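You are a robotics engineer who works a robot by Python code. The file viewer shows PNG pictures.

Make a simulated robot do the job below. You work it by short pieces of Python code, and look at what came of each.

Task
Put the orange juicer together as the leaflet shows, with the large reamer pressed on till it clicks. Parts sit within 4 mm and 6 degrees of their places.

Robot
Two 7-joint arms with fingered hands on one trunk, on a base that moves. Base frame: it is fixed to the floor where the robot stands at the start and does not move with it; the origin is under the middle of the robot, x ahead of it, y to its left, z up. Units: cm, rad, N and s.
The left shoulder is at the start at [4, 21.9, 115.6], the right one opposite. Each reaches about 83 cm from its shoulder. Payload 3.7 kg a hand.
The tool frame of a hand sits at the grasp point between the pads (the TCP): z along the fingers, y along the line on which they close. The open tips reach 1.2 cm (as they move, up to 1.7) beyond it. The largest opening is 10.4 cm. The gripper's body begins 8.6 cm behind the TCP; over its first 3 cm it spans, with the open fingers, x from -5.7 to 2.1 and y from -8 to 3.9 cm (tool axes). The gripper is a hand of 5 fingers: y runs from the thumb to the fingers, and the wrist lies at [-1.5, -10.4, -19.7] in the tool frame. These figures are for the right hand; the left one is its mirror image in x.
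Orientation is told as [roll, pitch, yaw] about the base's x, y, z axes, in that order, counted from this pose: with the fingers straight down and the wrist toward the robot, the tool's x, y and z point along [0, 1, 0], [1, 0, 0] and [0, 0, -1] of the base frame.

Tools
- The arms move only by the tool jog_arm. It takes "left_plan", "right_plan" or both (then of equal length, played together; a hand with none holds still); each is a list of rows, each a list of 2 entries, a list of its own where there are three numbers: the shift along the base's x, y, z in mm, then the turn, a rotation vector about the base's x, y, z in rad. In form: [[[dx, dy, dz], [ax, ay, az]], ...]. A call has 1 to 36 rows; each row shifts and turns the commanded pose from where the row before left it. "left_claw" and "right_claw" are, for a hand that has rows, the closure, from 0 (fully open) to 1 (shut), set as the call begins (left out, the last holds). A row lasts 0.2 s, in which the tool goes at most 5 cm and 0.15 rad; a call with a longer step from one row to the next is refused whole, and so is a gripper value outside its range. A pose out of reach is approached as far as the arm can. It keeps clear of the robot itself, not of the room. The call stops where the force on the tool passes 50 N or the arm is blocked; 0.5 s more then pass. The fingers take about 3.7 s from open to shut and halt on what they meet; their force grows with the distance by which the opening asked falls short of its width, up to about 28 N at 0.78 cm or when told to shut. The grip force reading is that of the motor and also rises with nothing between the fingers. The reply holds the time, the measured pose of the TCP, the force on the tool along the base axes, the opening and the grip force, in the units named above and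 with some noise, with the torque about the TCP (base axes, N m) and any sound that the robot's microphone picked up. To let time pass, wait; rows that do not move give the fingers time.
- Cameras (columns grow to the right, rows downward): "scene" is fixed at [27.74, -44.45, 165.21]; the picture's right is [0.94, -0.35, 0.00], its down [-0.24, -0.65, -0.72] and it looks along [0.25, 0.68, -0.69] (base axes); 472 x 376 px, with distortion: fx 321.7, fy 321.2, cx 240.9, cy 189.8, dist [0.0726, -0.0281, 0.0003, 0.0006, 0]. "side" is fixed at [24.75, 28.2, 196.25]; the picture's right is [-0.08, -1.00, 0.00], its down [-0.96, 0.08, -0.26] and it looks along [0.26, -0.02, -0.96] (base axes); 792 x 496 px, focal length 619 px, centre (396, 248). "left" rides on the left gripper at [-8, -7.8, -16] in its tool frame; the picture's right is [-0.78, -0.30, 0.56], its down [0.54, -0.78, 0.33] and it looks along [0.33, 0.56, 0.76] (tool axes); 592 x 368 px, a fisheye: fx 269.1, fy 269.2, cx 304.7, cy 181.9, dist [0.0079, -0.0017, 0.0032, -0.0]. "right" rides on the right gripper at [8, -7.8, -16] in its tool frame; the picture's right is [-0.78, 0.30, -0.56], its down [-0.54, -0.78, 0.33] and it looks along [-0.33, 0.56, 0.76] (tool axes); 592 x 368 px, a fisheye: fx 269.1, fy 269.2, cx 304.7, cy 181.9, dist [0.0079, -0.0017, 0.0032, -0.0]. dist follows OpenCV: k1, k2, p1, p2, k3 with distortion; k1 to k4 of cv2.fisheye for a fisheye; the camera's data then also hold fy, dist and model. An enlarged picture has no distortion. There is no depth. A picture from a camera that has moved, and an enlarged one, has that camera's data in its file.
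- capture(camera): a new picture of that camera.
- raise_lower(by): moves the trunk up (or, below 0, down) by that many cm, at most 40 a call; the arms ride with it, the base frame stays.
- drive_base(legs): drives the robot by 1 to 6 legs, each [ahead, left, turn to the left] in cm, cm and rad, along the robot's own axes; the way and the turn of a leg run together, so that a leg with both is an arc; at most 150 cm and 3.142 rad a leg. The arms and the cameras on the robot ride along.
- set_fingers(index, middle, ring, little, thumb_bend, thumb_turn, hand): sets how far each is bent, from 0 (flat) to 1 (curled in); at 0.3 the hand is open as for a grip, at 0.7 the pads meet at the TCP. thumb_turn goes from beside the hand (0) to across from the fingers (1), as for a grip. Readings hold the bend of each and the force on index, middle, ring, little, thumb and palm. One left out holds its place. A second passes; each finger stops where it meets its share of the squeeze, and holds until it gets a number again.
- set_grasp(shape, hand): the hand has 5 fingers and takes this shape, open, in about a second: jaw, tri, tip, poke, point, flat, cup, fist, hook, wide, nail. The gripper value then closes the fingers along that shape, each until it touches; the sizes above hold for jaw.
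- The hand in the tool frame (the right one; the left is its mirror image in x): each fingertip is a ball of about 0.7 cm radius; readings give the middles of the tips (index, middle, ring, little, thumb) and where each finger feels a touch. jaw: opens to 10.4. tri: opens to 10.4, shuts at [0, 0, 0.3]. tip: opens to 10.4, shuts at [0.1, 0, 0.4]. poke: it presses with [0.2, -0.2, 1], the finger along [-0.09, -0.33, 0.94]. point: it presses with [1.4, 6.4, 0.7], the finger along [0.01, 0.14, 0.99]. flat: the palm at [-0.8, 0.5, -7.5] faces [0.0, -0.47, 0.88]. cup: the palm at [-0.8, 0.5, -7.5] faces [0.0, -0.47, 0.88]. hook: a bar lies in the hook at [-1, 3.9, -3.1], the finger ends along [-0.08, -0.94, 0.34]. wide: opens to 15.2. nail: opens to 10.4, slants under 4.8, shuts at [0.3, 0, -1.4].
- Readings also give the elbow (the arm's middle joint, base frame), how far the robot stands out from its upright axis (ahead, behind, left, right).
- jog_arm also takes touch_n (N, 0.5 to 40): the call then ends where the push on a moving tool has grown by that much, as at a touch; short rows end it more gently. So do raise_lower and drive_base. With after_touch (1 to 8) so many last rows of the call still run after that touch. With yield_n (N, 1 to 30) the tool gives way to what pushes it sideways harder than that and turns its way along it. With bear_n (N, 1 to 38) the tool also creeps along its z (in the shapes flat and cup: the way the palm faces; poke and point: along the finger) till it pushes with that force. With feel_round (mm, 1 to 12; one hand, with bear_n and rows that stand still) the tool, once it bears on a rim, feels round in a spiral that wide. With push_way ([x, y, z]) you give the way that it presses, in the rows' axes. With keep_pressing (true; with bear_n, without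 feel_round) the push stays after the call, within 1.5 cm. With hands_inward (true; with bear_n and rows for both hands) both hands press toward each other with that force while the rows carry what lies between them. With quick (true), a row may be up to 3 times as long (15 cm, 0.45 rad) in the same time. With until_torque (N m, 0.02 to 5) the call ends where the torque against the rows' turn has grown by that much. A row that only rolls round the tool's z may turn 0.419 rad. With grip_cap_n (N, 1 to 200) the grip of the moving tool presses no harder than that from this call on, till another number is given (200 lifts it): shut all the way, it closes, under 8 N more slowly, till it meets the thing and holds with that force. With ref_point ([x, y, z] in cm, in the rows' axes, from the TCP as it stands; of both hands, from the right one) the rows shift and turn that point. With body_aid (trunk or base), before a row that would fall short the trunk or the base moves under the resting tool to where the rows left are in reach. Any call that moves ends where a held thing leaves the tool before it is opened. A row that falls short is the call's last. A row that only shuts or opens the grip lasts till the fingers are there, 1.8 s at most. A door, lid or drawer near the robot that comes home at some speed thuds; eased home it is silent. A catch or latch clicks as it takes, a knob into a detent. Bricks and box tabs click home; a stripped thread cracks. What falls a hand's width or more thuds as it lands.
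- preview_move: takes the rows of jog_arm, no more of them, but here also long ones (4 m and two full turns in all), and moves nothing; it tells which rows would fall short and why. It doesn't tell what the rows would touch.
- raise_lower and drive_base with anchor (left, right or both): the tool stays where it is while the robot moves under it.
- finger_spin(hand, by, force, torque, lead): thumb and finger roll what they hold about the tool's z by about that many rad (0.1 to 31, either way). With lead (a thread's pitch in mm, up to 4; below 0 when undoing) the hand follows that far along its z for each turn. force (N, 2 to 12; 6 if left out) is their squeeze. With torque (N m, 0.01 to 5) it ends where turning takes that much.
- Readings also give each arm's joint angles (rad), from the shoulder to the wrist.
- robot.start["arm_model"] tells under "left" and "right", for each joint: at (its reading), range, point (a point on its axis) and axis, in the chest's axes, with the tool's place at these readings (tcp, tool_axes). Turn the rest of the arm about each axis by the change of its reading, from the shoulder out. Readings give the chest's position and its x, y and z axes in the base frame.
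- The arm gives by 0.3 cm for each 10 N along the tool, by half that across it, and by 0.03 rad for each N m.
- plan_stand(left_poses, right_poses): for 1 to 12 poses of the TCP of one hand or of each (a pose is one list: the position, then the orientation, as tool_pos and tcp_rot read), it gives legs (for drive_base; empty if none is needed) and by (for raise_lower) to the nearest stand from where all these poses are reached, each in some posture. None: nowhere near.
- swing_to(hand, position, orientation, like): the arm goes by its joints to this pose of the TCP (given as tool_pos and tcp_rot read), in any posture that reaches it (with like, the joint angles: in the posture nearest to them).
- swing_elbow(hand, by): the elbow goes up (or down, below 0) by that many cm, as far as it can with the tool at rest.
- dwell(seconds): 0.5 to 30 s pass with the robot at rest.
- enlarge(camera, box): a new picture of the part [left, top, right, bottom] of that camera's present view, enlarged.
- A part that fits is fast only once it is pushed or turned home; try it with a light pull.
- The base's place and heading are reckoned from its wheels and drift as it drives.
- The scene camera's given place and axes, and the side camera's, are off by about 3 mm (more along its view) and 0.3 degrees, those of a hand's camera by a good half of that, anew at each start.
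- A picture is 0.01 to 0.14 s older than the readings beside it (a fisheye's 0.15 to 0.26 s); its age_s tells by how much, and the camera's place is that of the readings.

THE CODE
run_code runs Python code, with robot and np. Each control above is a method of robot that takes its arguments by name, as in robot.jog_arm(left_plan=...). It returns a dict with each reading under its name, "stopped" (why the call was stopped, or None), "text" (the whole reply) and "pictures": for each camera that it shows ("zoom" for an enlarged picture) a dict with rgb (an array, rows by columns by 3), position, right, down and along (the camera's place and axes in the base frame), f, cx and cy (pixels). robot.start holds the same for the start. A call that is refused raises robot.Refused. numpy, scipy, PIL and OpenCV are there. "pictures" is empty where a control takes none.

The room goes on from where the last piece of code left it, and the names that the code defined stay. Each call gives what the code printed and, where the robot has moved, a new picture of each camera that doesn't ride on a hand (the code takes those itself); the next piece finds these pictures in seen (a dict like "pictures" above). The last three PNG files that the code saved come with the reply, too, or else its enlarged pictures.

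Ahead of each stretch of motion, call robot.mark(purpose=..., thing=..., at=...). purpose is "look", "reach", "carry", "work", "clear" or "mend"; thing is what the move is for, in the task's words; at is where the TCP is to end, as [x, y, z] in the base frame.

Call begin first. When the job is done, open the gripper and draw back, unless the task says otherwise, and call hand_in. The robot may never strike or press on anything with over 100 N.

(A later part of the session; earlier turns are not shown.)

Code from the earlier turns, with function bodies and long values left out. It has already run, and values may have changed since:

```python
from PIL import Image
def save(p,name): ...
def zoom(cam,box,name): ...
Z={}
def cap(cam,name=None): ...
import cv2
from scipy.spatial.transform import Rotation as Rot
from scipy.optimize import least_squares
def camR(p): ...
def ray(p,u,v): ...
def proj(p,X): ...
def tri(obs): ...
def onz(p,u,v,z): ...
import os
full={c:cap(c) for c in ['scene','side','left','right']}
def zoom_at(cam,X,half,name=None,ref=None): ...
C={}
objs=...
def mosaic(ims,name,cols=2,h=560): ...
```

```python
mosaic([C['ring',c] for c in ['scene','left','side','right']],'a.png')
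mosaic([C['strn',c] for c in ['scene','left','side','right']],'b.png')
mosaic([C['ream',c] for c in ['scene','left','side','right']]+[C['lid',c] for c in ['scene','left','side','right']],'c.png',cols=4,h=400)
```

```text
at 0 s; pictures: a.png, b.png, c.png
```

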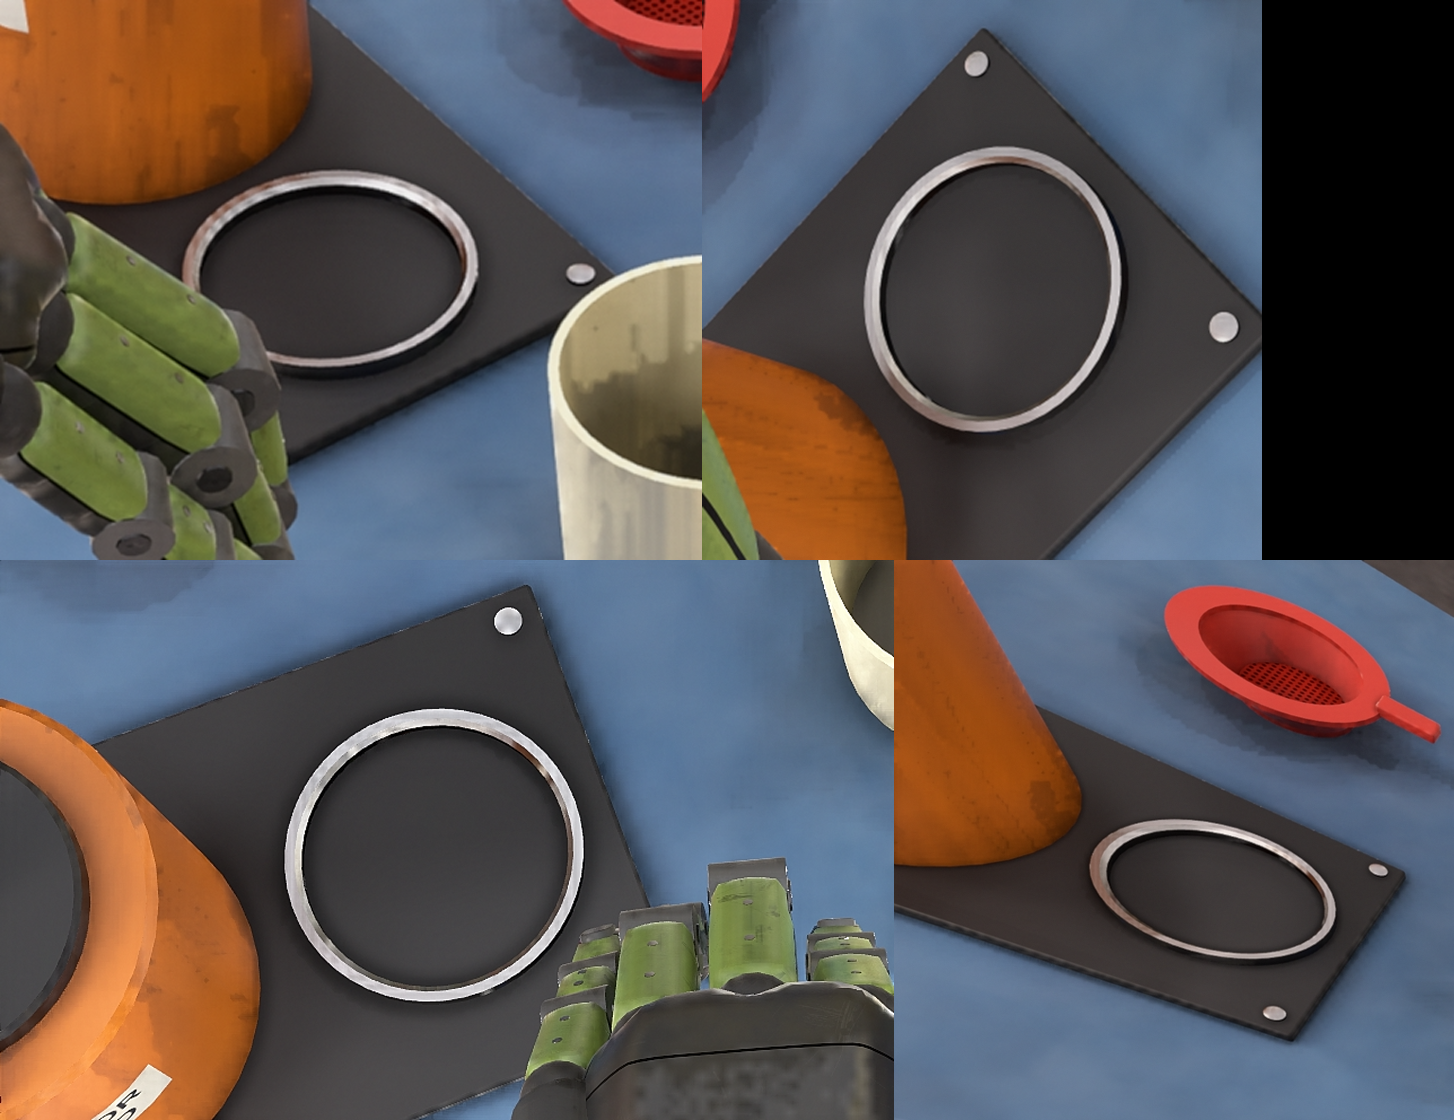

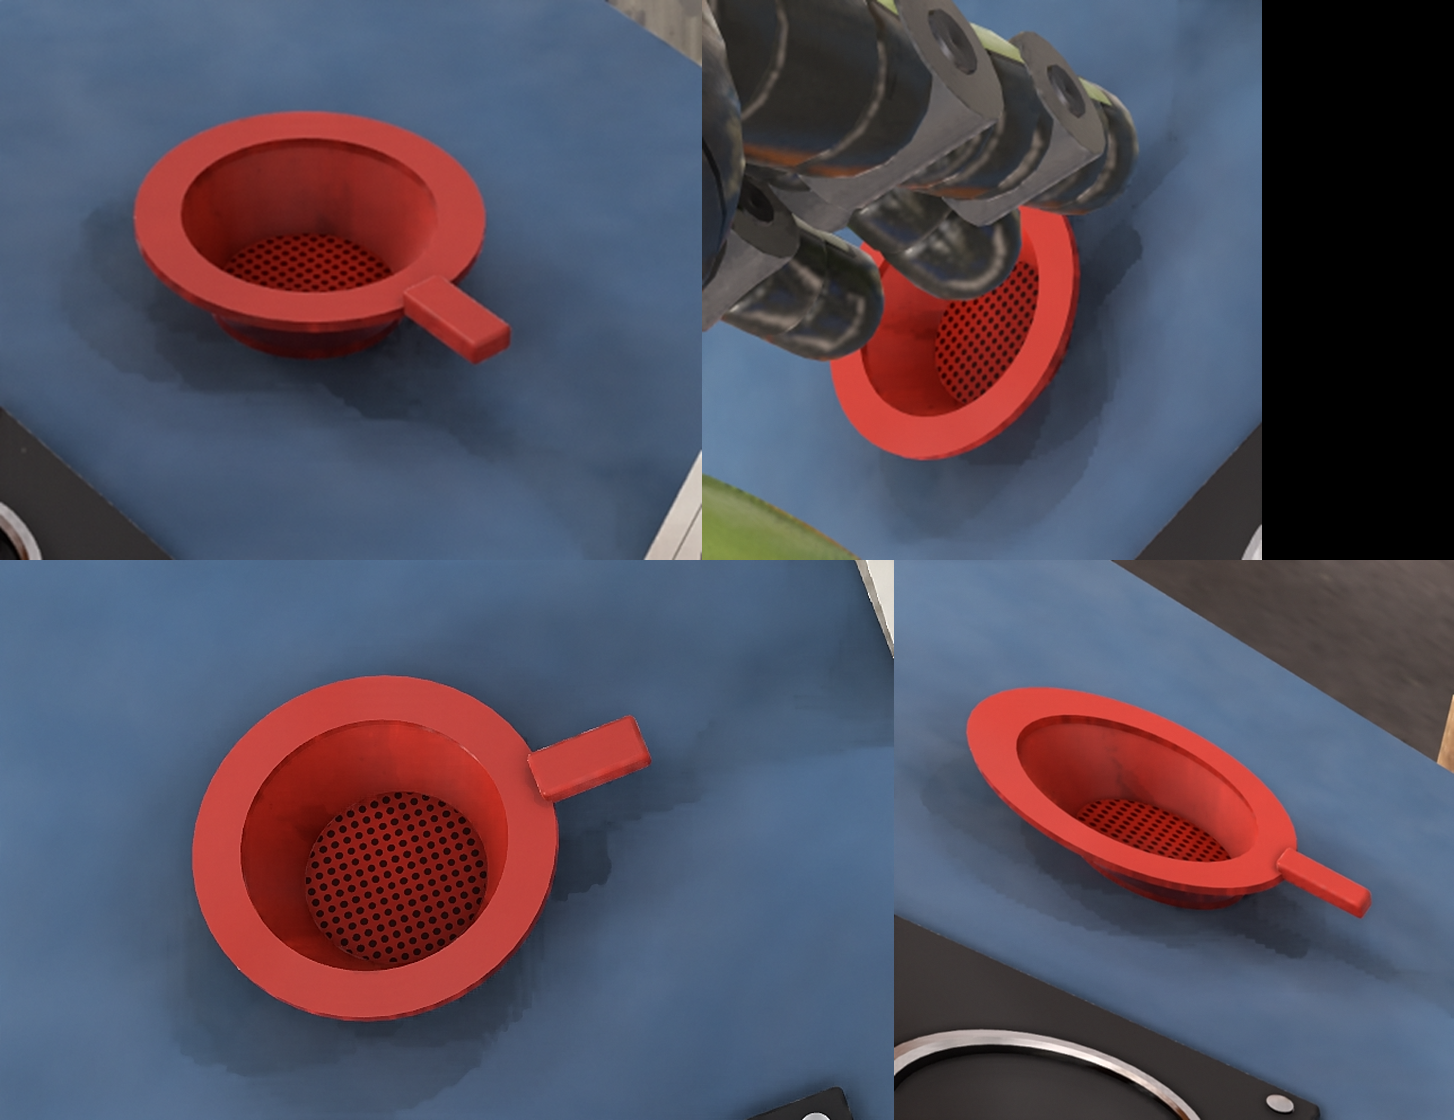

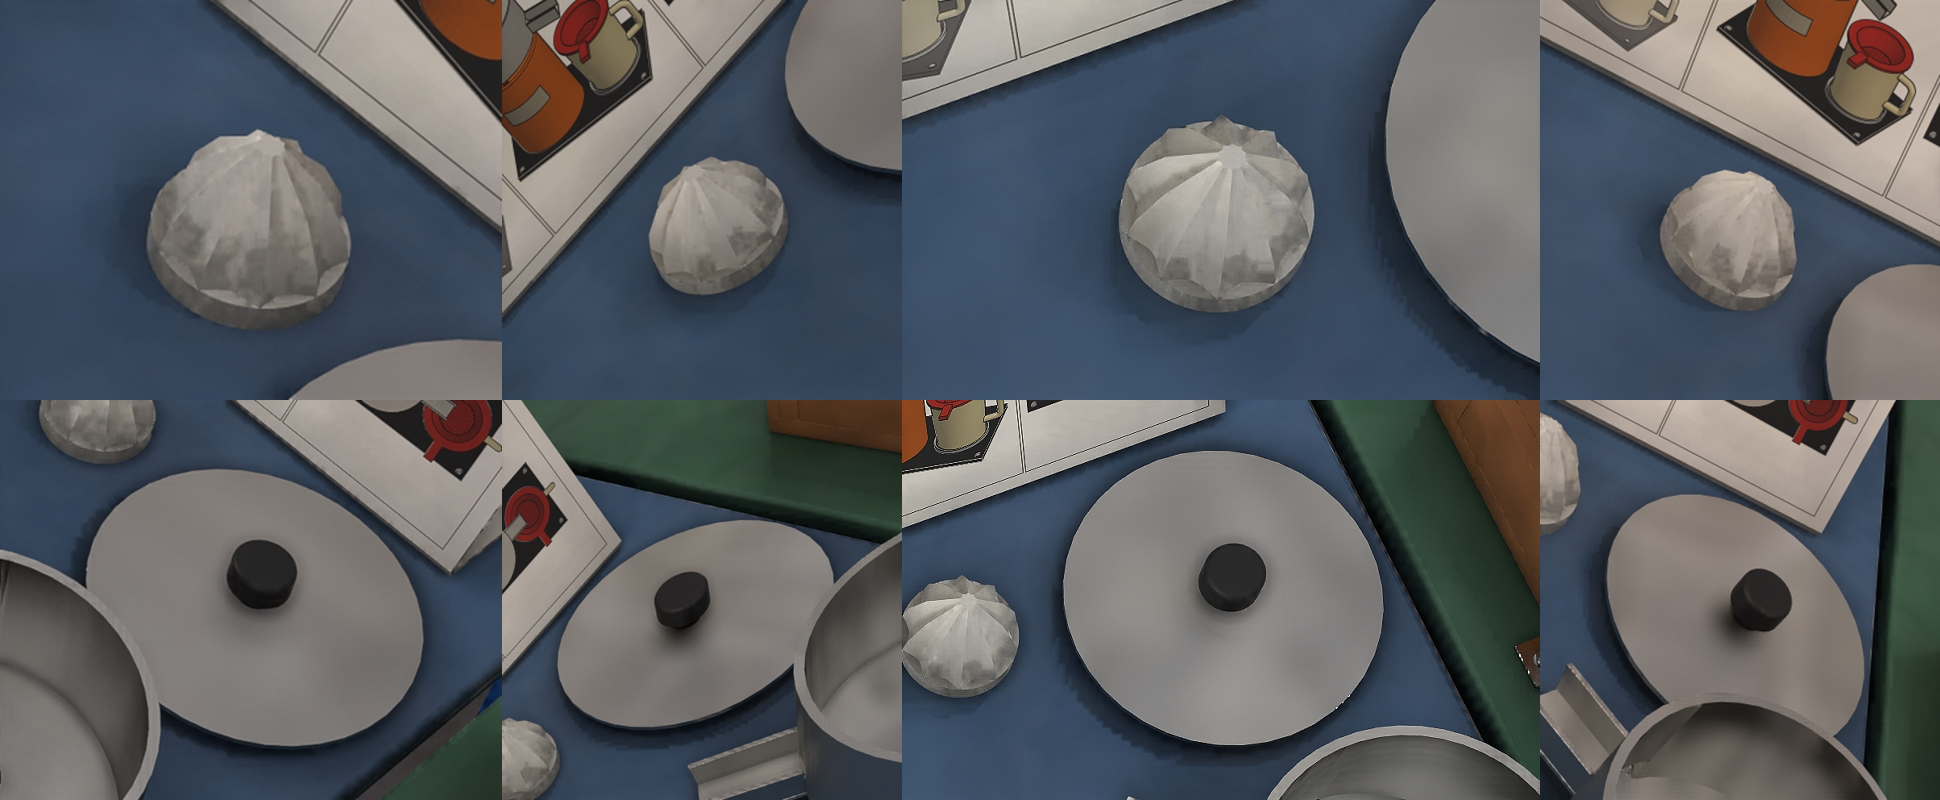

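```python
from scipy.ndimage import map_coordinates, gaussian_filter
OFF={'scene':(0,0),'left':(702,0),'side':(0,560),'right':(894,560)}
def m2p(n,c,u,v,off=None,h=560):
    p=C[n,c]; s=p['rgb'].shape[0]/h; o=OFF[c] if off is None else off
    return (p,(u-o[0]+.5)*s-.5,(v-o[1]+.5)*s-.5)
def mk(n,d,offs=None,h=560): return [m2p(n,c,u,v,None if offs is None else offs[c],h) for c,l in d.items() for u,v in l]
circ={}
circ['ring']=mk('ring',dict(scene=[(330,170),(477,270),(183,270),(330,368)],left=[(1003,146),(865,300),(1121,275),(980,432)],side=[(440,709),(285,860),(583,850),(430,1002)],right=[(1090,868),(1180,820),(1335,912),(1245,960)]))
circ['jug']=mk('jug',dict(scene=[(320,80),(174,182),(474,188),(328,286)],left=[(985,121),(812,280),(1095,215),(920,383)],side=[(452,679),(303,822),(605,822),(455,967)],right=[(1150,724),(1066,785),(1344,865),(1258,928)]))
circ['bowl']=mk('bowl',dict(scene=[(365,97),(185,250),(577,280),(395,438)],left=[(1055,141),(822,290),(1166,218),(935,362)],side=[(520,629),(344,800),(726,825),(550,991)],right=[(1228,690),(1105,805),(1310,1015)]))
circ['tube']=mk('bowl',dict(scene=[(360,296),(316,335),(410,340),(365,379)],left=[(975,290),(929,322),(1006,310),(960,342)],side=[(492,808),(448,851),(538,853),(494,894)],right=[(1202,860),(1171,893),(1243,903),(1211,935)]))
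circ['strn']=mk('strn',dict(scene=[(305,111),(135,213),(485,215),(310,323)],side=[(383,675),(193,852),(557,840),(368,1017)],right=[(1040,687),(967,735),(1215,889)]))
circ['strn_in']=mk('strn',dict(scene=[(308,138),(181,213),(438,214),(310,292)],side=[(380,719),(240,850),(508,840),(368,971)],right=[(1075,715),(1017,750),(1256,826),(1195,861)],left=[(925,416),(862,352)]))
o2={'scene':(0,0),'side':(702,0)}
circ['boss']=mk('top',dict(scene=[(306,213),(376,213),(341,233)],side=[(1123,233),(1087,268),(1159,268),(1123,303)]),o2)
circ['disc']=mk('top',dict(scene=[(208,275),(490,265),(350,352),(390,202)],side=[(1150,143),(1001,290),(1288,280),(1140,420)]),o2)
circ['body']=mk('top',dict(scene=[(153,315),(552,300),(350,421)],side=[(1165,96),(955,310),(1355,275),(1150,489)]),o2)
o3={'scene':(0,400),'left':(502,400),'side':(902,400),'right':(1540,400)}
circ['lid']=mk('lid',dict(scene=[(220,469),(86,575),(423,635),(290,746)],left=[(755,520),(558,660),(640,727),(833,578)],side=[(1215,451),(1064,590),(1383,605),(1230,744)],right=[(1698,495),(1607,580),(1864,670)]),o3,400)
circ['knob']=mk('lid',dict(scene=[(258,540),(227,567),(297,572),(265,598)],left=[(692,571),(655,600),(708,586)],side=[(1233,543),(1201,573),(1266,575)],right=[(1760,568),(1734,592),(1791,600)]),o3,400)
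o4={k:(v[0],0) for k,v in o3.items()}
pts={}
pts['screwFR']=mk('ring',dict(scene=[(580,273)],left=[(976,63)],side=[(508,621)],right=[(1378,870)]))
pts['screwNR']=mk('ring',dict(left=[(1224,327)],right=[(1274,1013)]))
Z['sc_base']['cam']='scene';Z['sd_base']['cam']='side'
pts['screwNL']=[(Z['sc_base'],116,193),(Z['sd_base'],239,438.5)]
pts['shaft']=mk('top',dict(scene=[(335,171)],side=[(1108,258)]),o2)
pts['rtip']=mk('ream',dict(scene=[(271,146)],left=[(691,172)],side=[(1232,156)],right=[(1752,181)]),o4,400)
pts['sp1']=mk('bowl',dict(scene=[(339,86)],left=[(743,395)],side=[(192,768)],right=[(1024,676)]))
pts['sp2']=mk('bowl',dict(scene=[(404,94)],left=[(739,363)],side=[(215,710)],right=[(1073,659)]))
pts['sh1']=mk('strn',dict(scene=[(474,348)],side=[(649,757)],right=[(1361,903)]))
pts['sh2']=mk('strn',dict(scene=[(509,327)],side=[(633,716)],right=[(1369,889)]))
pts['leaf']=mk('jug',dict(scene=[(546,92)],right=[(1141,668)]))
cams=['scene','side','left','right']
def corr(p,d):
    q=dict(p); R=Rot.from_rotvec(d[3:]).as_matrix()
    q['position']=np.array(p['position'])+d[:3]
    for k in('right','down','along'): q[k]=R@np.array(p[k])
    return q
def circ_res(obs,c,D=None):
    r=[]
    for p,u,v in obs:
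        q=p if D is None else corr(p,D[p['cam']])
        X=onz(q,u,v,c[2]); r.append(np.hypot(*(X[:2]-c[:2]))-c[3])
    return np.array(r)
def fitc(obs,c0,D=None):
    s=least_squares(lambda c:circ_res(obs,c,D),c0); return s.x,np.abs(s.fun).max()
init=dict(ring=[49,42,86,5],jug=[56,23,96,4.5],bowl=[55,-6,94,7],tube=[55,-6,88,2],strn=[67,53,88,5],strn_in=[67,53,88,4],boss=[45,56,105,1],disc=[45,56,103,4],body=[45,56,102,6],lid=[73,-2,86,7],knob=[73,-2,89,1.5])
c0={}
for n in circ: c0[n],e=fitc(circ[n],init[n]); print(n,c0[n],round(e,3))
p0={n:tri(o)[0] for n,o in pts.items()}
def unpack(x):
    D={c:x[6*i:6*i+6] for i,c in enumerate(cams)};k=24
    cc={};pp={}
    for n in circ: cc[n]=x[k:k+4];k+=4
    for n in pts: pp[n]=x[k:k+3];k+=3
    return D,cc,pp
def res(x):
    D,cc,pp=unpack(x);r=[]
    for c in cams:
        s=1 if c in('scene','side') else .6
        r+=list(D[c][:3]/(.2*s))+list(D[c][3:]/(.003*s))
    for n in circ: r+=list(circ_res(circ[n],cc[n],D)/.04)
    for n in pts:
        for p,u,v in pts[n]:
            o,d=ray(corr(p,D[p['cam']]),u,v); r+=list(np.cross(pp[n]-o,d)/.04)
    return np.array(r)
x0=np.concatenate([np.zeros(24)]+[c0[n] for n in circ]+[p0[n] for n in pts])
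s=least_squares(res,x0,loss='soft_l1',x_scale='jac',max_nfev=25)
D,cc,pp=unpack(s.x)
for c in cams: print(c,D[c][:3],np.degrees(D[c][3:]))
for n in cc: print(n,cc[n],np.abs(circ_res(circ[n],cc[n],D)).max().round(3))
for n in pp: print(n,pp[n])
```

```text
ring [48.659 42.557 86.565  5.254] 0.591
jug [55.708 23.241 96.389  5.126] 0.48
bowl [54.858 -6.68  94.127  7.507] 0.438
tube [54.812 -6.619 88.194  1.888] 0.372
strn [66.933 52.947 88.198  5.715] 0.562
strn_in [66.83  52.846 88.268  4.108] 0.778
boss [ 44.924  56.147 105.43    1.198] 0.036
disc [ 44.955  56.122 103.087   4.854] 0.097
body [ 44.931  56.174 101.693   6.909] 0.029
lid [72.672 -2.275 86.026  7.671] 0.443
knob [72.552 -2.205 88.33   1.665] 0.556
scene [-0.199 -0.027 -0.156] [-0.178 -0.014  0.003]
side [-0.075 -0.138 -0.301] [-0.042  0.1    0.07 ]
left [-0.007  0.19   0.106] [0.174 0.004 0.036]
right [ 0.184 -0.031  0.13 ] [-0.102 -0.001 -0.02 ]
ring [48.715 42.715 86.043  5.266] 0.108
jug [55.745 23.272 96.015  5.136] 0.069
bowl [54.914 -6.732 93.734  7.509] 0.104
tube [54.894 -6.721 87.815  1.876] 0.091
strn [66.718 52.769 87.976  5.662] 0.065
strn_in [66.716 52.802 87.981  4.138] 0.055
boss [ 44.718  56.011 104.917   1.197] 0.007
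disc [ 44.74   55.985 102.576   4.858] 0.072
body [ 44.723  56.035 101.187   6.913] 0.017
lid [72.729 -2.356 85.659  7.707] 0.047
knob [72.679 -2.329 88.152  1.6  ] 0.265
screwFR [57.153 39.775 85.607]
screwNR [43.275 35.554 85.678]
screwNL [35.655 60.83  85.735]
shaft [ 44.712  55.986 106.6  ]
rtip [71.796 10.617 89.287]
sp1 [59.62   5.23  87.351]
sp2 [62.197  3.884 87.244]
sh1 [68.767 44.086 88.486]
sh2 [70.127 44.561 88.528]
leaf [70.732 35.863 85.049]
at 0 s; pictures: none, as the robot has not moved
```

```python
def cr(p,cam=None): return corr(p,D[cam or p['cam']])
sd=cr(full['side'],'side')
for uv in [(205,444),(641,272),(118,149)]: print('table corner',onz(sd,*uv,85.0))
p=zoom('side',[470,40,540,108],'x.png')
Z['above']=p
save(p,'a.png')
def drawc(p,cs,pts_=(),sc=1):
    im=np.ascontiguousarray(np.asarray(p['rgb']).astype(np.uint8)).copy()
    if sc!=1: im=cv2.resize(im,None,fx=sc,fy=sc,interpolation=cv2.INTER_CUBIC)
    t=np.linspace(0,2*np.pi,73)
    for c in cs:
        X=np.stack([c[0]+c[3]*np.cos(t),c[1]+c[3]*np.sin(t),c[2]+0*t],1)
        for u,v in (proj(p,X)+.5)*sc-.5: cv2.circle(im,(int(round(u)),int(round(v))),1,(0,255,0),-1)
    for X in pts_:
        u,v=(proj(p,X)[0]+.5)*sc-.5; cv2.circle(im,(int(round(u)),int(round(v))),2,(255,0,255),-1)
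    return im
jb=mk('jug',dict(scene=[(318,497),(230,468),(400,474)],left=[(1030,476),(1156,360),(1120,435)],side=[(446,1030),(370,1006),(520,1006)],right=[(1213,1060),(1120,1025)]))
print('jug bottom',fitc(jb,[55.7,23.3,85,4.5],D))
bb=mk('bowl',dict(scene=[(380,537),(250,490)],left=[(945,435),(1060,400)],side=[(505,1036),(304,870),(370,985)],right=[(1035,880),(1220,1064),(1100,1015)]))
print('bowl bottom',fitc(bb,[54.9,-6.7,85,7.5],D))
tb=mk('bowl',dict(scene=[(362,398)],left=[(958,355)],side=[(484,905),(440,862)],right=[(1198,946),(1158,905)]))
s=least_squares(lambda z:circ_res(tb,np.array([*cc['tube'][:2],z[0],1.876]),D),[86]);print('tube foot',s.x,s.fun)
rb=mk('ream',dict(scene=[(255,329),(185,308),(325,305)],left=[(703,295),(760,272)],side=[(1218,312),(1160,294),(1275,291)],right=[(1750,310),(1695,288)]),o4,400)
print('reamer bottom',fitc(rb,[71.8,10.6,85,3],D))
rt=mk('ream',dict(scene=[(260,308),(148,222),(351,240)],left=[(703,281),(650,245)],side=[(1220,298),(1120,207),(1314,210)],right=[(1753,298),(1662,225)]),o4,400)
print('reamer rim',fitc(rt,[71.8,10.6,85,3],D))
J=cc['jug']
ims=[]
for c in ['scene','left','side','right']:
    a=np.radians(14)
    P=[[J[0]+r*np.cos(a),J[1]+r*np.sin(a),94.3] for r in np.arange(5,8.1,.5)]+[[J[0]+8*np.cos(a),J[1]+8*np.sin(a),z] for z in np.arange(88,94.3,.5)]
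    ims.append(drawc(cr(C['jug',c]),[J],P))
mosaic(ims,'b.png')
os.remove('x.png')
```

```text
table corner [22.637 60.897 85.   ]
table corner [ 46.69  -18.974  85.   ]
table corner [78.804 77.903 85.   ]
jug bottom (array([55.815, 23.319, 84.791,  4.661]), np.float64(0.09152523130780832))
bowl bottom (array([55.072, -6.758, 86.15 ,  7.62 ]), np.float64(0.14684605121495586))
tube foot [86.392] [ 0.041 -0.022  0.075 -0.031  0.02  -0.055]
reamer bottom (array([71.726, 10.604, 84.659,  2.869]), np.float64(0.15497892230768606))
reamer rim (array([71.737, 10.621, 85.585,  2.902]), np.float64(0.17451276397305993))
at 0 s; pictures: a.png, b.png
```

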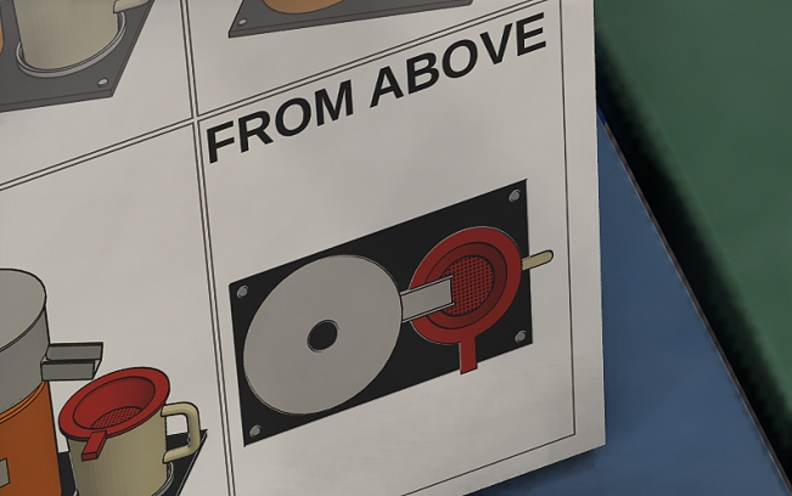

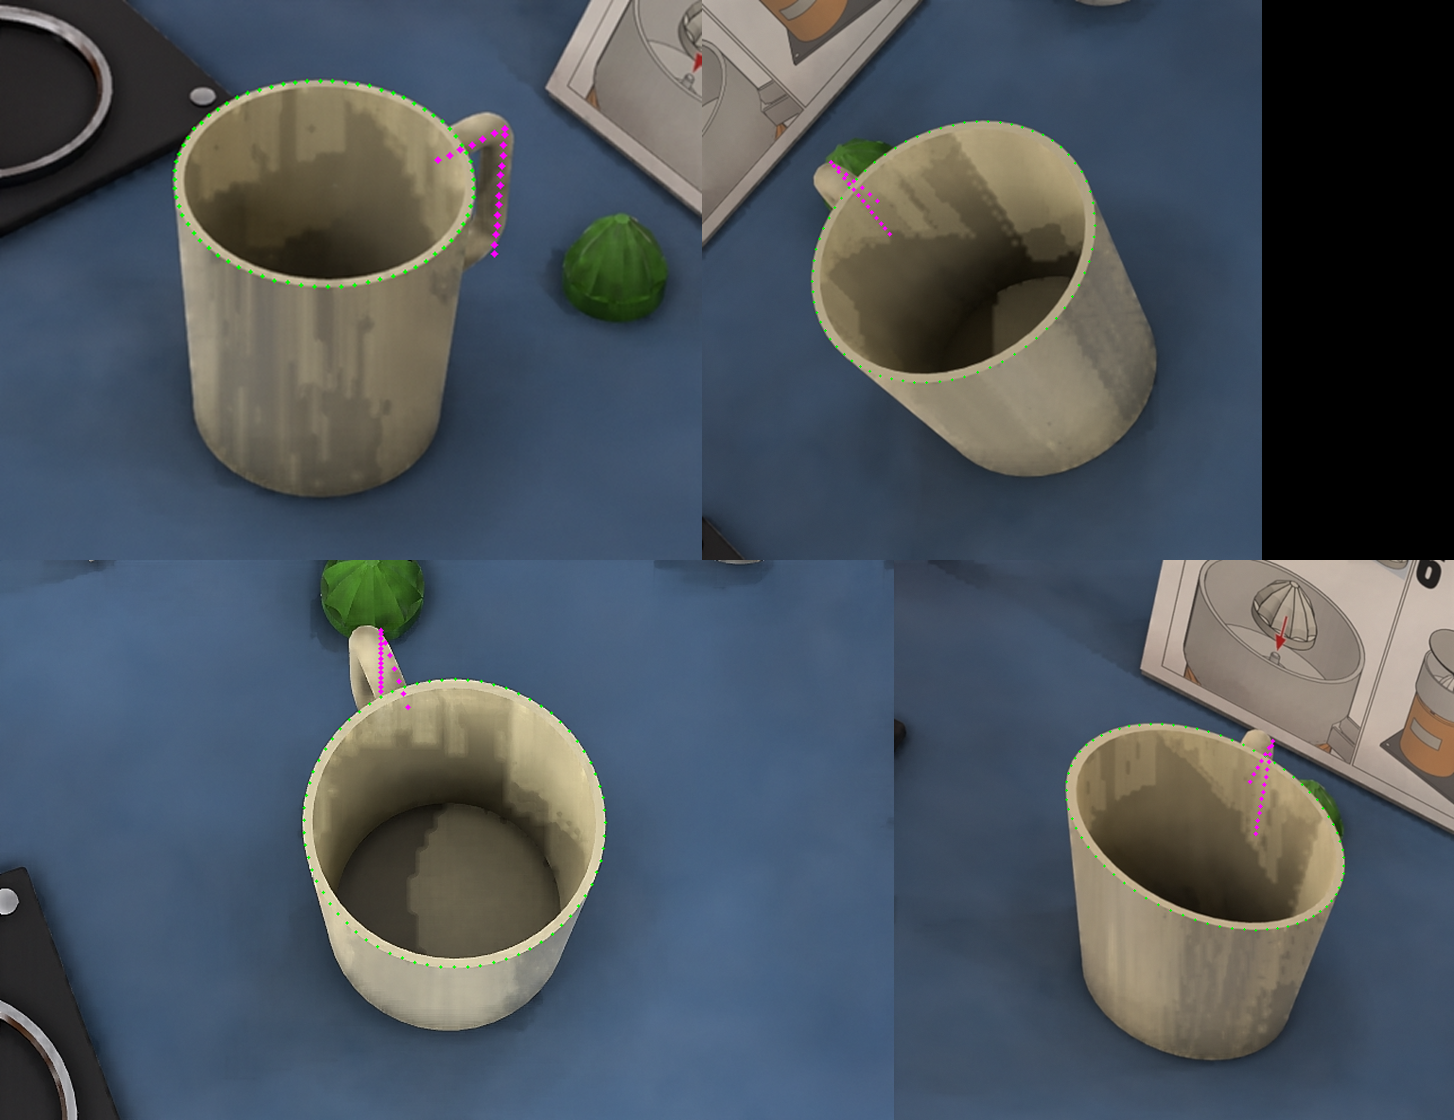

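```python
src=np.float32([[242,291],[514,196],[521,337],[255,431]]); W,Hh=26.4,14.5; k=22
dst=np.float32([[0,0],[W,0],[W,Hh],[0,Hh]])*k+100
Hm=cv2.getPerspectiveTransform(src,dst)
im=cv2.warpPerspective(np.asarray(Z['above']['rgb']).astype(np.uint8),Hm,(820,540),flags=cv2.INTER_CUBIC)
cv2.line(im,(0,int(100+Hh*k/2)),(820,int(100+Hh*k/2)),(0,255,0),1)
Image.fromarray(im).save('a.png')
ims=[]
for c in ['scene','left','side','right']:
    a=np.radians(18)
    P=[[J[0]+r*np.cos(a),J[1]+r*np.sin(a),94.3] for r in np.arange(5,8.1,.5)]+[[J[0]+8.2*np.cos(a),J[1]+8.2*np.sin(a),z] for z in np.arange(88,94.3,.5)]
    ims.append(drawc(cr(zoom_at(c,[62,25.5,93],5)),[J],P))
mosaic(ims,'b.png',h=400)
AM=robot.start['arm_model']
R0=np.array([[0,1,0],[1,0,0],[0,0,-1.]]).T
def Rtool(rpy): return Rot.from_euler('xyz',rpy).as_matrix()@R0
def rpy_of(R): return Rot.from_matrix(R@R0.T).as_euler('xyz')
def rod(a,t):
    K=np.array([[0,-a[2],a[1]],[a[2],0,-a[0]],[-a[1],a[0],0]]);return np.eye(3)+np.sin(t)*K+(1-np.cos(t))*K@K
AMn={h:{k:np.array(v,float) for k,v in AM[h].items()} for h in AM}
def fk(h,q):
    m=AMn[h];R=np.eye(3);t=np.zeros(3);P=[];A=[]
    for i in range(7):
        a=m['axis'][i]/np.linalg.norm(m['axis'][i]);p=m['point'][i]
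        P.append(R@p+t);A.append(R@a)
        Ri=rod(a,q[i]-m['at'][i]); t=t+R@(p-Ri@p); R=R@Ri
    return R@m['tcp']+t,R@m['tool_axes'].T,np.array(P),np.array(A)
def ik(h,pos,Rt,q0,it=60,center=0.05):
    m=AMn[h];lo,hi=m['range'].T;q=np.array(q0,float)
    for k in range(it):
        p,R,P,A=fk(h,q)
        e=np.r_[(pos-p)/30,Rot.from_matrix(Rt@R.T).as_rotvec()]
        Jm=np.vstack([np.cross(A,p-P).T/30,A.T])
        Ji=Jm.T@np.linalg.inv(Jm@Jm.T+1e-3*np.eye(6))
        x=(q-(lo+hi)/2)/((hi-lo)/2)
        dq=Ji@e+((np.eye(7)-Ji@Jm)@(-center*4*x**5) if k<it-4 else 0)
        dq*=min(1,.3/max(np.abs(dq).max(),1e-9))
        q=np.clip(q+dq,lo+.02,hi-.02)
    p,R,P,A=fk(h,q)
    return q,np.linalg.norm(pos-p)+30*np.linalg.norm(Rot.from_matrix(Rt@R.T).as_rotvec()),np.minimum(q-lo,hi-q).min(),P
for h in AM:
    P=AMn[h]['point'];print(np.linalg.norm(P[3]-P[1]),np.linalg.norm(P[5]-P[3]))
p=zoom('side',[300,280,792,496],'c.png')
```

```text
31.781134340989155 29.344502040416362
31.788906870164627 29.346246778762012
at 0 s; pictures: a.png, b.png, c.png
```

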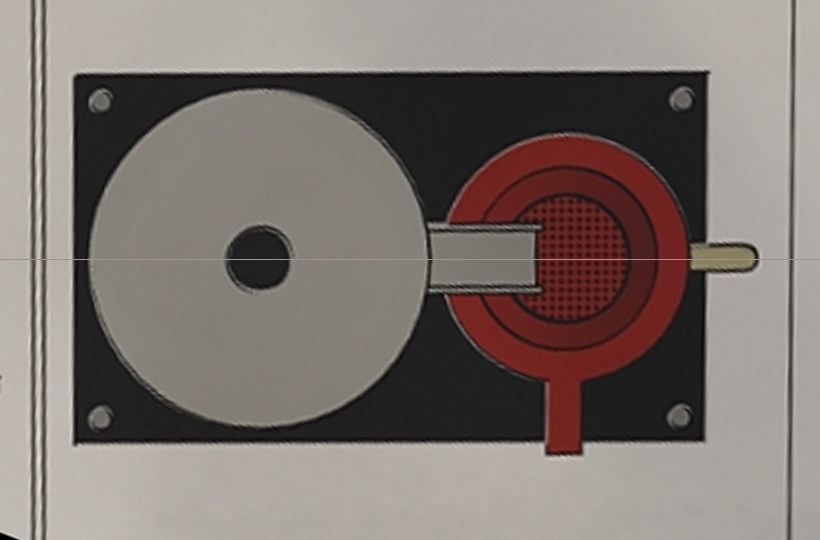

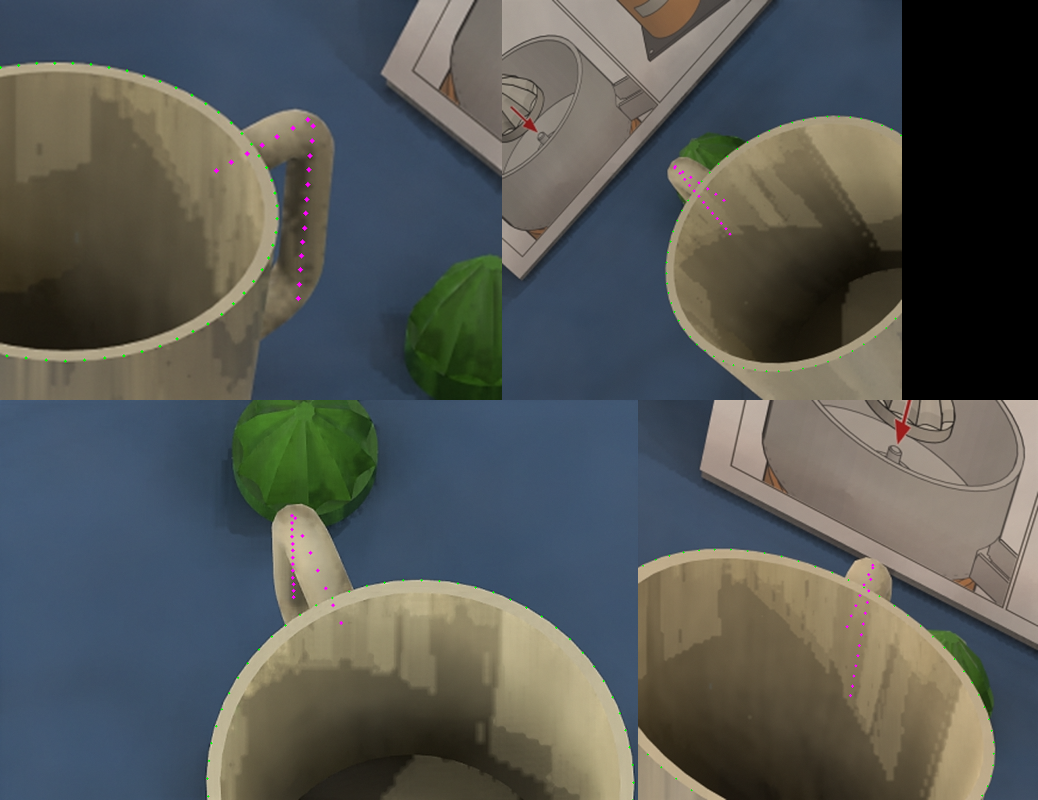

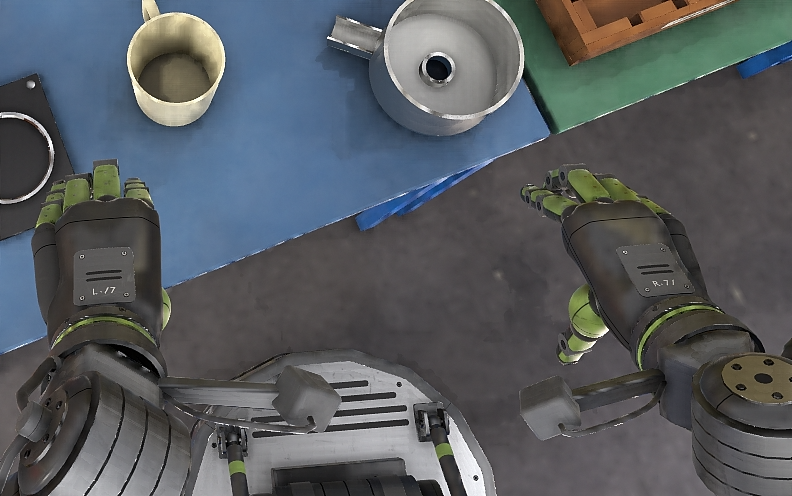

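```python
L=cr(full['left'],'left');Rr=cr(full['right'],'right')
print('right leg foot',tri([(L,503,198),(Rr,201,252),(sd,523,326)]))
print('left leg foot',tri([(L,398,309),(Rr,57,210),(sd,297,420)]))
for uv in [(495,406),(560,418),(600,470),(440,428)]: print('base',onz(sd,*uv,20),onz(sd,*uv,30))
mosaic([full['left'],full['right']],'a.png',cols=1,h=700)
def chest_of(st): return np.array([st[0],st[1],115.68+st[3]]),Rot.from_euler('z',st[2]).as_matrix()
poses=dict(jp=([55.75,23.3,93.5],75),jd=([48.7,42.7,94.2],-16),sp=([66.7,52.8,88],70),sd=([48.7,42.7,97],-21),bp=([54.9,-6.7,87.5],40),bu=([54.9,-6.7,100],40),ba=([44.7,56,112],-95),bd=([44.7,56,104],-95),rp=([71.7,10.6,86],-35),ra=([44.7,56,115],-45),lp=([72.7,-2.3,87.3],-35))
import time
t0=time.time()
for st in [(12,10,0,0),(10,10,np.radians(-12),0),(10,10,np.radians(-12),5),(7,11,np.radians(-22),5)]:
    c,Rc=chest_of(st);q=np.array([2.0,.9,-1.1,1.8,2.1,-1.5,.7]);print(st)
    for n,(X,y) in poses.items():
        q,e,mg,P=ik('left',Rc.T@(np.array(X)-c),Rc.T@Rtool([0,0,np.radians(y)]),q,it=50)
        print(' ',n,q.round(2),'e %.2f m %.2f'%(e,mg),(Rc@P[3]+c).round(0))
print(time.time()-t0)
```

```text
right leg foot (array([ 48.651, -14.155,   2.674]), array([0.284, 0.196, 0.288]))
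left leg foot (array([26.262, 57.485,  6.799]), array([0.98 , 0.638, 0.589]))
base [25.251  0.483 20.   ] [25.218  2.051 30.   ]
base [ 20.694 -16.915  20.   ] [ 20.921 -14.359  30.   ]
base [  6.503 -25.649  20.   ] [  7.535 -22.596  30.   ]
base [20.633 16.161 20.   ] [20.863 16.838 30.   ]
(12, 10, 0, 0)
  jp [ 1.93  0.3  -2.08  1.84  1.57 -1.71  2.75] e 0.00 m 0.25 [ 45.  39. 126.]
  jd [ 1.45  1.67 -1.54  2.33  1.23 -0.91  0.5 ] e 0.00 m 0.18 [ 15.  64. 116.]
  sp [ 1.36  0.95 -1.52  1.47  0.83 -1.57  1.79] e 0.00 m 0.43 [ 36.  56. 112.]
  sd [ 1.29  1.68 -1.27  2.31  1.41 -0.95  0.33] e 0.00 m 0.21 [ 15.  64. 117.]
  bp [ 1.44 -0.38 -1.74  1.12  1.01 -1.83  2.23] e 4.48 m 0.02 [ 44.  18. 112.]
  bu [ 1.9  -0.38 -1.78  1.15  1.48 -1.78  2.21] e 4.40 m 0.02 [ 43.  18. 125.]
  ba [ 1.96  1.45 -1.47  1.4   2.26 -1.99 -1.36] e 2.25 m 0.02 [ 21.  63. 118.]
  bd [ 1.58  1.54 -1.32  1.51  2.23 -1.85 -1.51] e 0.00 m 0.16 [ 19.  63. 116.]
  rp [ 1.27  0.34 -1.41  1.3   1.04 -0.94  0.41] e 0.00 m 0.74 [ 45.  40. 107.]
  ra [ 1.44  1.66 -0.81  1.67  2.08 -1.68 -0.58] e 0.00 m 0.33 [ 15.  63. 117.]
  lp [ 1.29 -0.07 -1.34  0.91  0.96 -0.98  0.4 ] e 0.00 m 0.33 [ 46.  28. 107.]
(10, 10, np.float64(-0.20943951023931956), 0)
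  jp [ 1.93  0.57 -2.1   1.96  1.53 -1.77  2.82] e 0.00 m 0.19 [ 47.  40. 125.]
  jd [ 1.48  1.98 -1.59  2.38  1.27 -0.87  0.43] e 0.00 m 0.14 [ 14.  62. 117.]
  sp [ 1.29  1.24 -1.47  1.57  0.85 -1.56  1.82] e 0.00 m 0.45 [ 36.  57. 113.]
  sd [ 1.22  2.01 -1.29  2.35  1.49 -0.81  0.27] e 0.00 m 0.16 [ 14.  62. 120.]
  bp [ 1.55 -0.2  -1.83  1.27  1.18 -1.79  2.38] e 0.00 m 0.20 [ 47.  16. 114.]
  bu [ 1.95 -0.21 -1.9   1.3   1.58 -1.74  2.31] e 0.00 m 0.19 [ 45.  16. 127.]
  ba [ 1.47  1.72 -0.94  1.43  2.26 -1.99 -1.37] e 5.07 m 0.02 [ 22.  62. 117.]
  bd [ 1.14  1.87 -1.04  1.54  2.34 -1.77 -1.63] e 0.00 m 0.24 [ 18.  62. 120.]
  rp [ 1.13  0.59 -1.2   1.45  0.94 -1.03  0.44] e 0.00 m 0.98 [ 46.  41. 105.]
  ra [ 1.34  2.01 -0.83  1.68  2.2  -1.61 -0.69] e 0.00 m 0.39 [ 13.  62. 120.]
  lp [ 1.22  0.21 -1.22  1.12  0.86 -1.06  0.49] e 0.00 m 0.62 [ 48.  29. 106.]
(10, 10, np.float64(-0.20943951023931956), 5)
  jp [ 1.73  0.59 -2.02  1.93  1.38 -1.8   2.85] e 0.00 m 0.15 [ 48.  41. 124.]
  jd [ 1.23  1.94 -1.61  2.35  1.04 -0.65  0.59] e 0.00 m 0.17 [ 16.  62. 124.]
  sp [ 1.14  1.2  -1.42  1.52  0.79 -1.47  1.87] e 0.00 m 0.54 [ 36.  56. 116.]
  sd [ 0.9   2.   -1.27  2.34  1.28 -0.55  0.41] e 0.00 m 0.18 [ 16.  61. 128.]
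  bp [ 1.32 -0.19 -1.71  1.2   0.9  -1.84  2.31] e 0.00 m 0.16 [ 46.  17. 113.]
  bu [ 1.81 -0.21 -1.9   1.31  1.45 -1.74  2.36] e 0.00 m 0.19 [ 46.  16. 127.]
  ba [ 1.5   1.8  -1.16  1.51  2.26 -1.94 -1.49] e 0.00 m 0.07 [ 20.  62. 122.]
  bd [ 1.29  1.87 -1.29  1.57  2.29 -1.67 -1.7 ] e 0.00 m 0.34 [ 18.  62. 123.]
  rp [ 1.1   0.58 -1.31  1.38  0.92 -0.89  0.47] e 0.00 m 0.98 [ 46.  41. 109.]
  ra [ 1.5   2.05 -1.08  1.77  2.15 -1.52 -0.73] e 0.00 m 0.49 [ 12.  62. 123.]
  lp [ 1.18  0.2  -1.31  1.04  0.86 -0.94  0.5 ] e 0.00 m 0.60 [ 48.  29. 109.]
(7, 11, np.float64(-0.3839724354387525), 5)
  jp [ 1.7   0.81 -1.99  1.96  1.34 -1.85  2.84] e 0.00 m 0.15 [ 48.  41. 123.]
  jd [ 1.16  2.12 -1.63  2.34  1.03 -0.55  0.63] e 0.00 m 0.17 [ 17.  61. 127.]
  sp [ 1.08  1.39 -1.42  1.52  0.85 -1.41  1.91] e 0.00 m 0.60 [ 37.  56. 117.]
  sd [ 0.73  2.21 -1.31  2.33  1.26 -0.32  0.5 ] e 0.00 m 0.18 [ 18.  59. 134.]
  bp [ 1.37 -0.   -1.75  1.25  0.99 -1.81  2.37] e 0.00 m 0.20 [ 47.  16. 114.]
  bu [ 1.82 -0.02 -1.95  1.36  1.47 -1.73  2.39] e 0.00 m 0.27 [ 47.  16. 128.]
  ba [ 1.27  2.03 -1.1   1.49  2.35 -1.86 -1.6 ] e 0.00 m 0.15 [ 19.  61. 125.]
  bd [ 1.37  2.05 -1.4   1.55  2.3  -1.68 -1.72] e 0.00 m 0.33 [ 18.  61. 124.]
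  rp [ 1.1   0.78 -1.32  1.41  0.95 -0.85  0.52] e 0.00 m 1.10 [ 47.  41. 110.]
  ra [ 1.59  2.21 -1.11  1.75  2.12 -1.58 -0.73] e 0.00 m 0.35 [ 12.  61. 121.]
  lp [ 1.19  0.41 -1.33  1.09  0.9  -0.91  0.56] e 0.00 m 0.81 [ 49.  29. 110.]
0.6437671184539795
at 0 s; pictures: a.png
```

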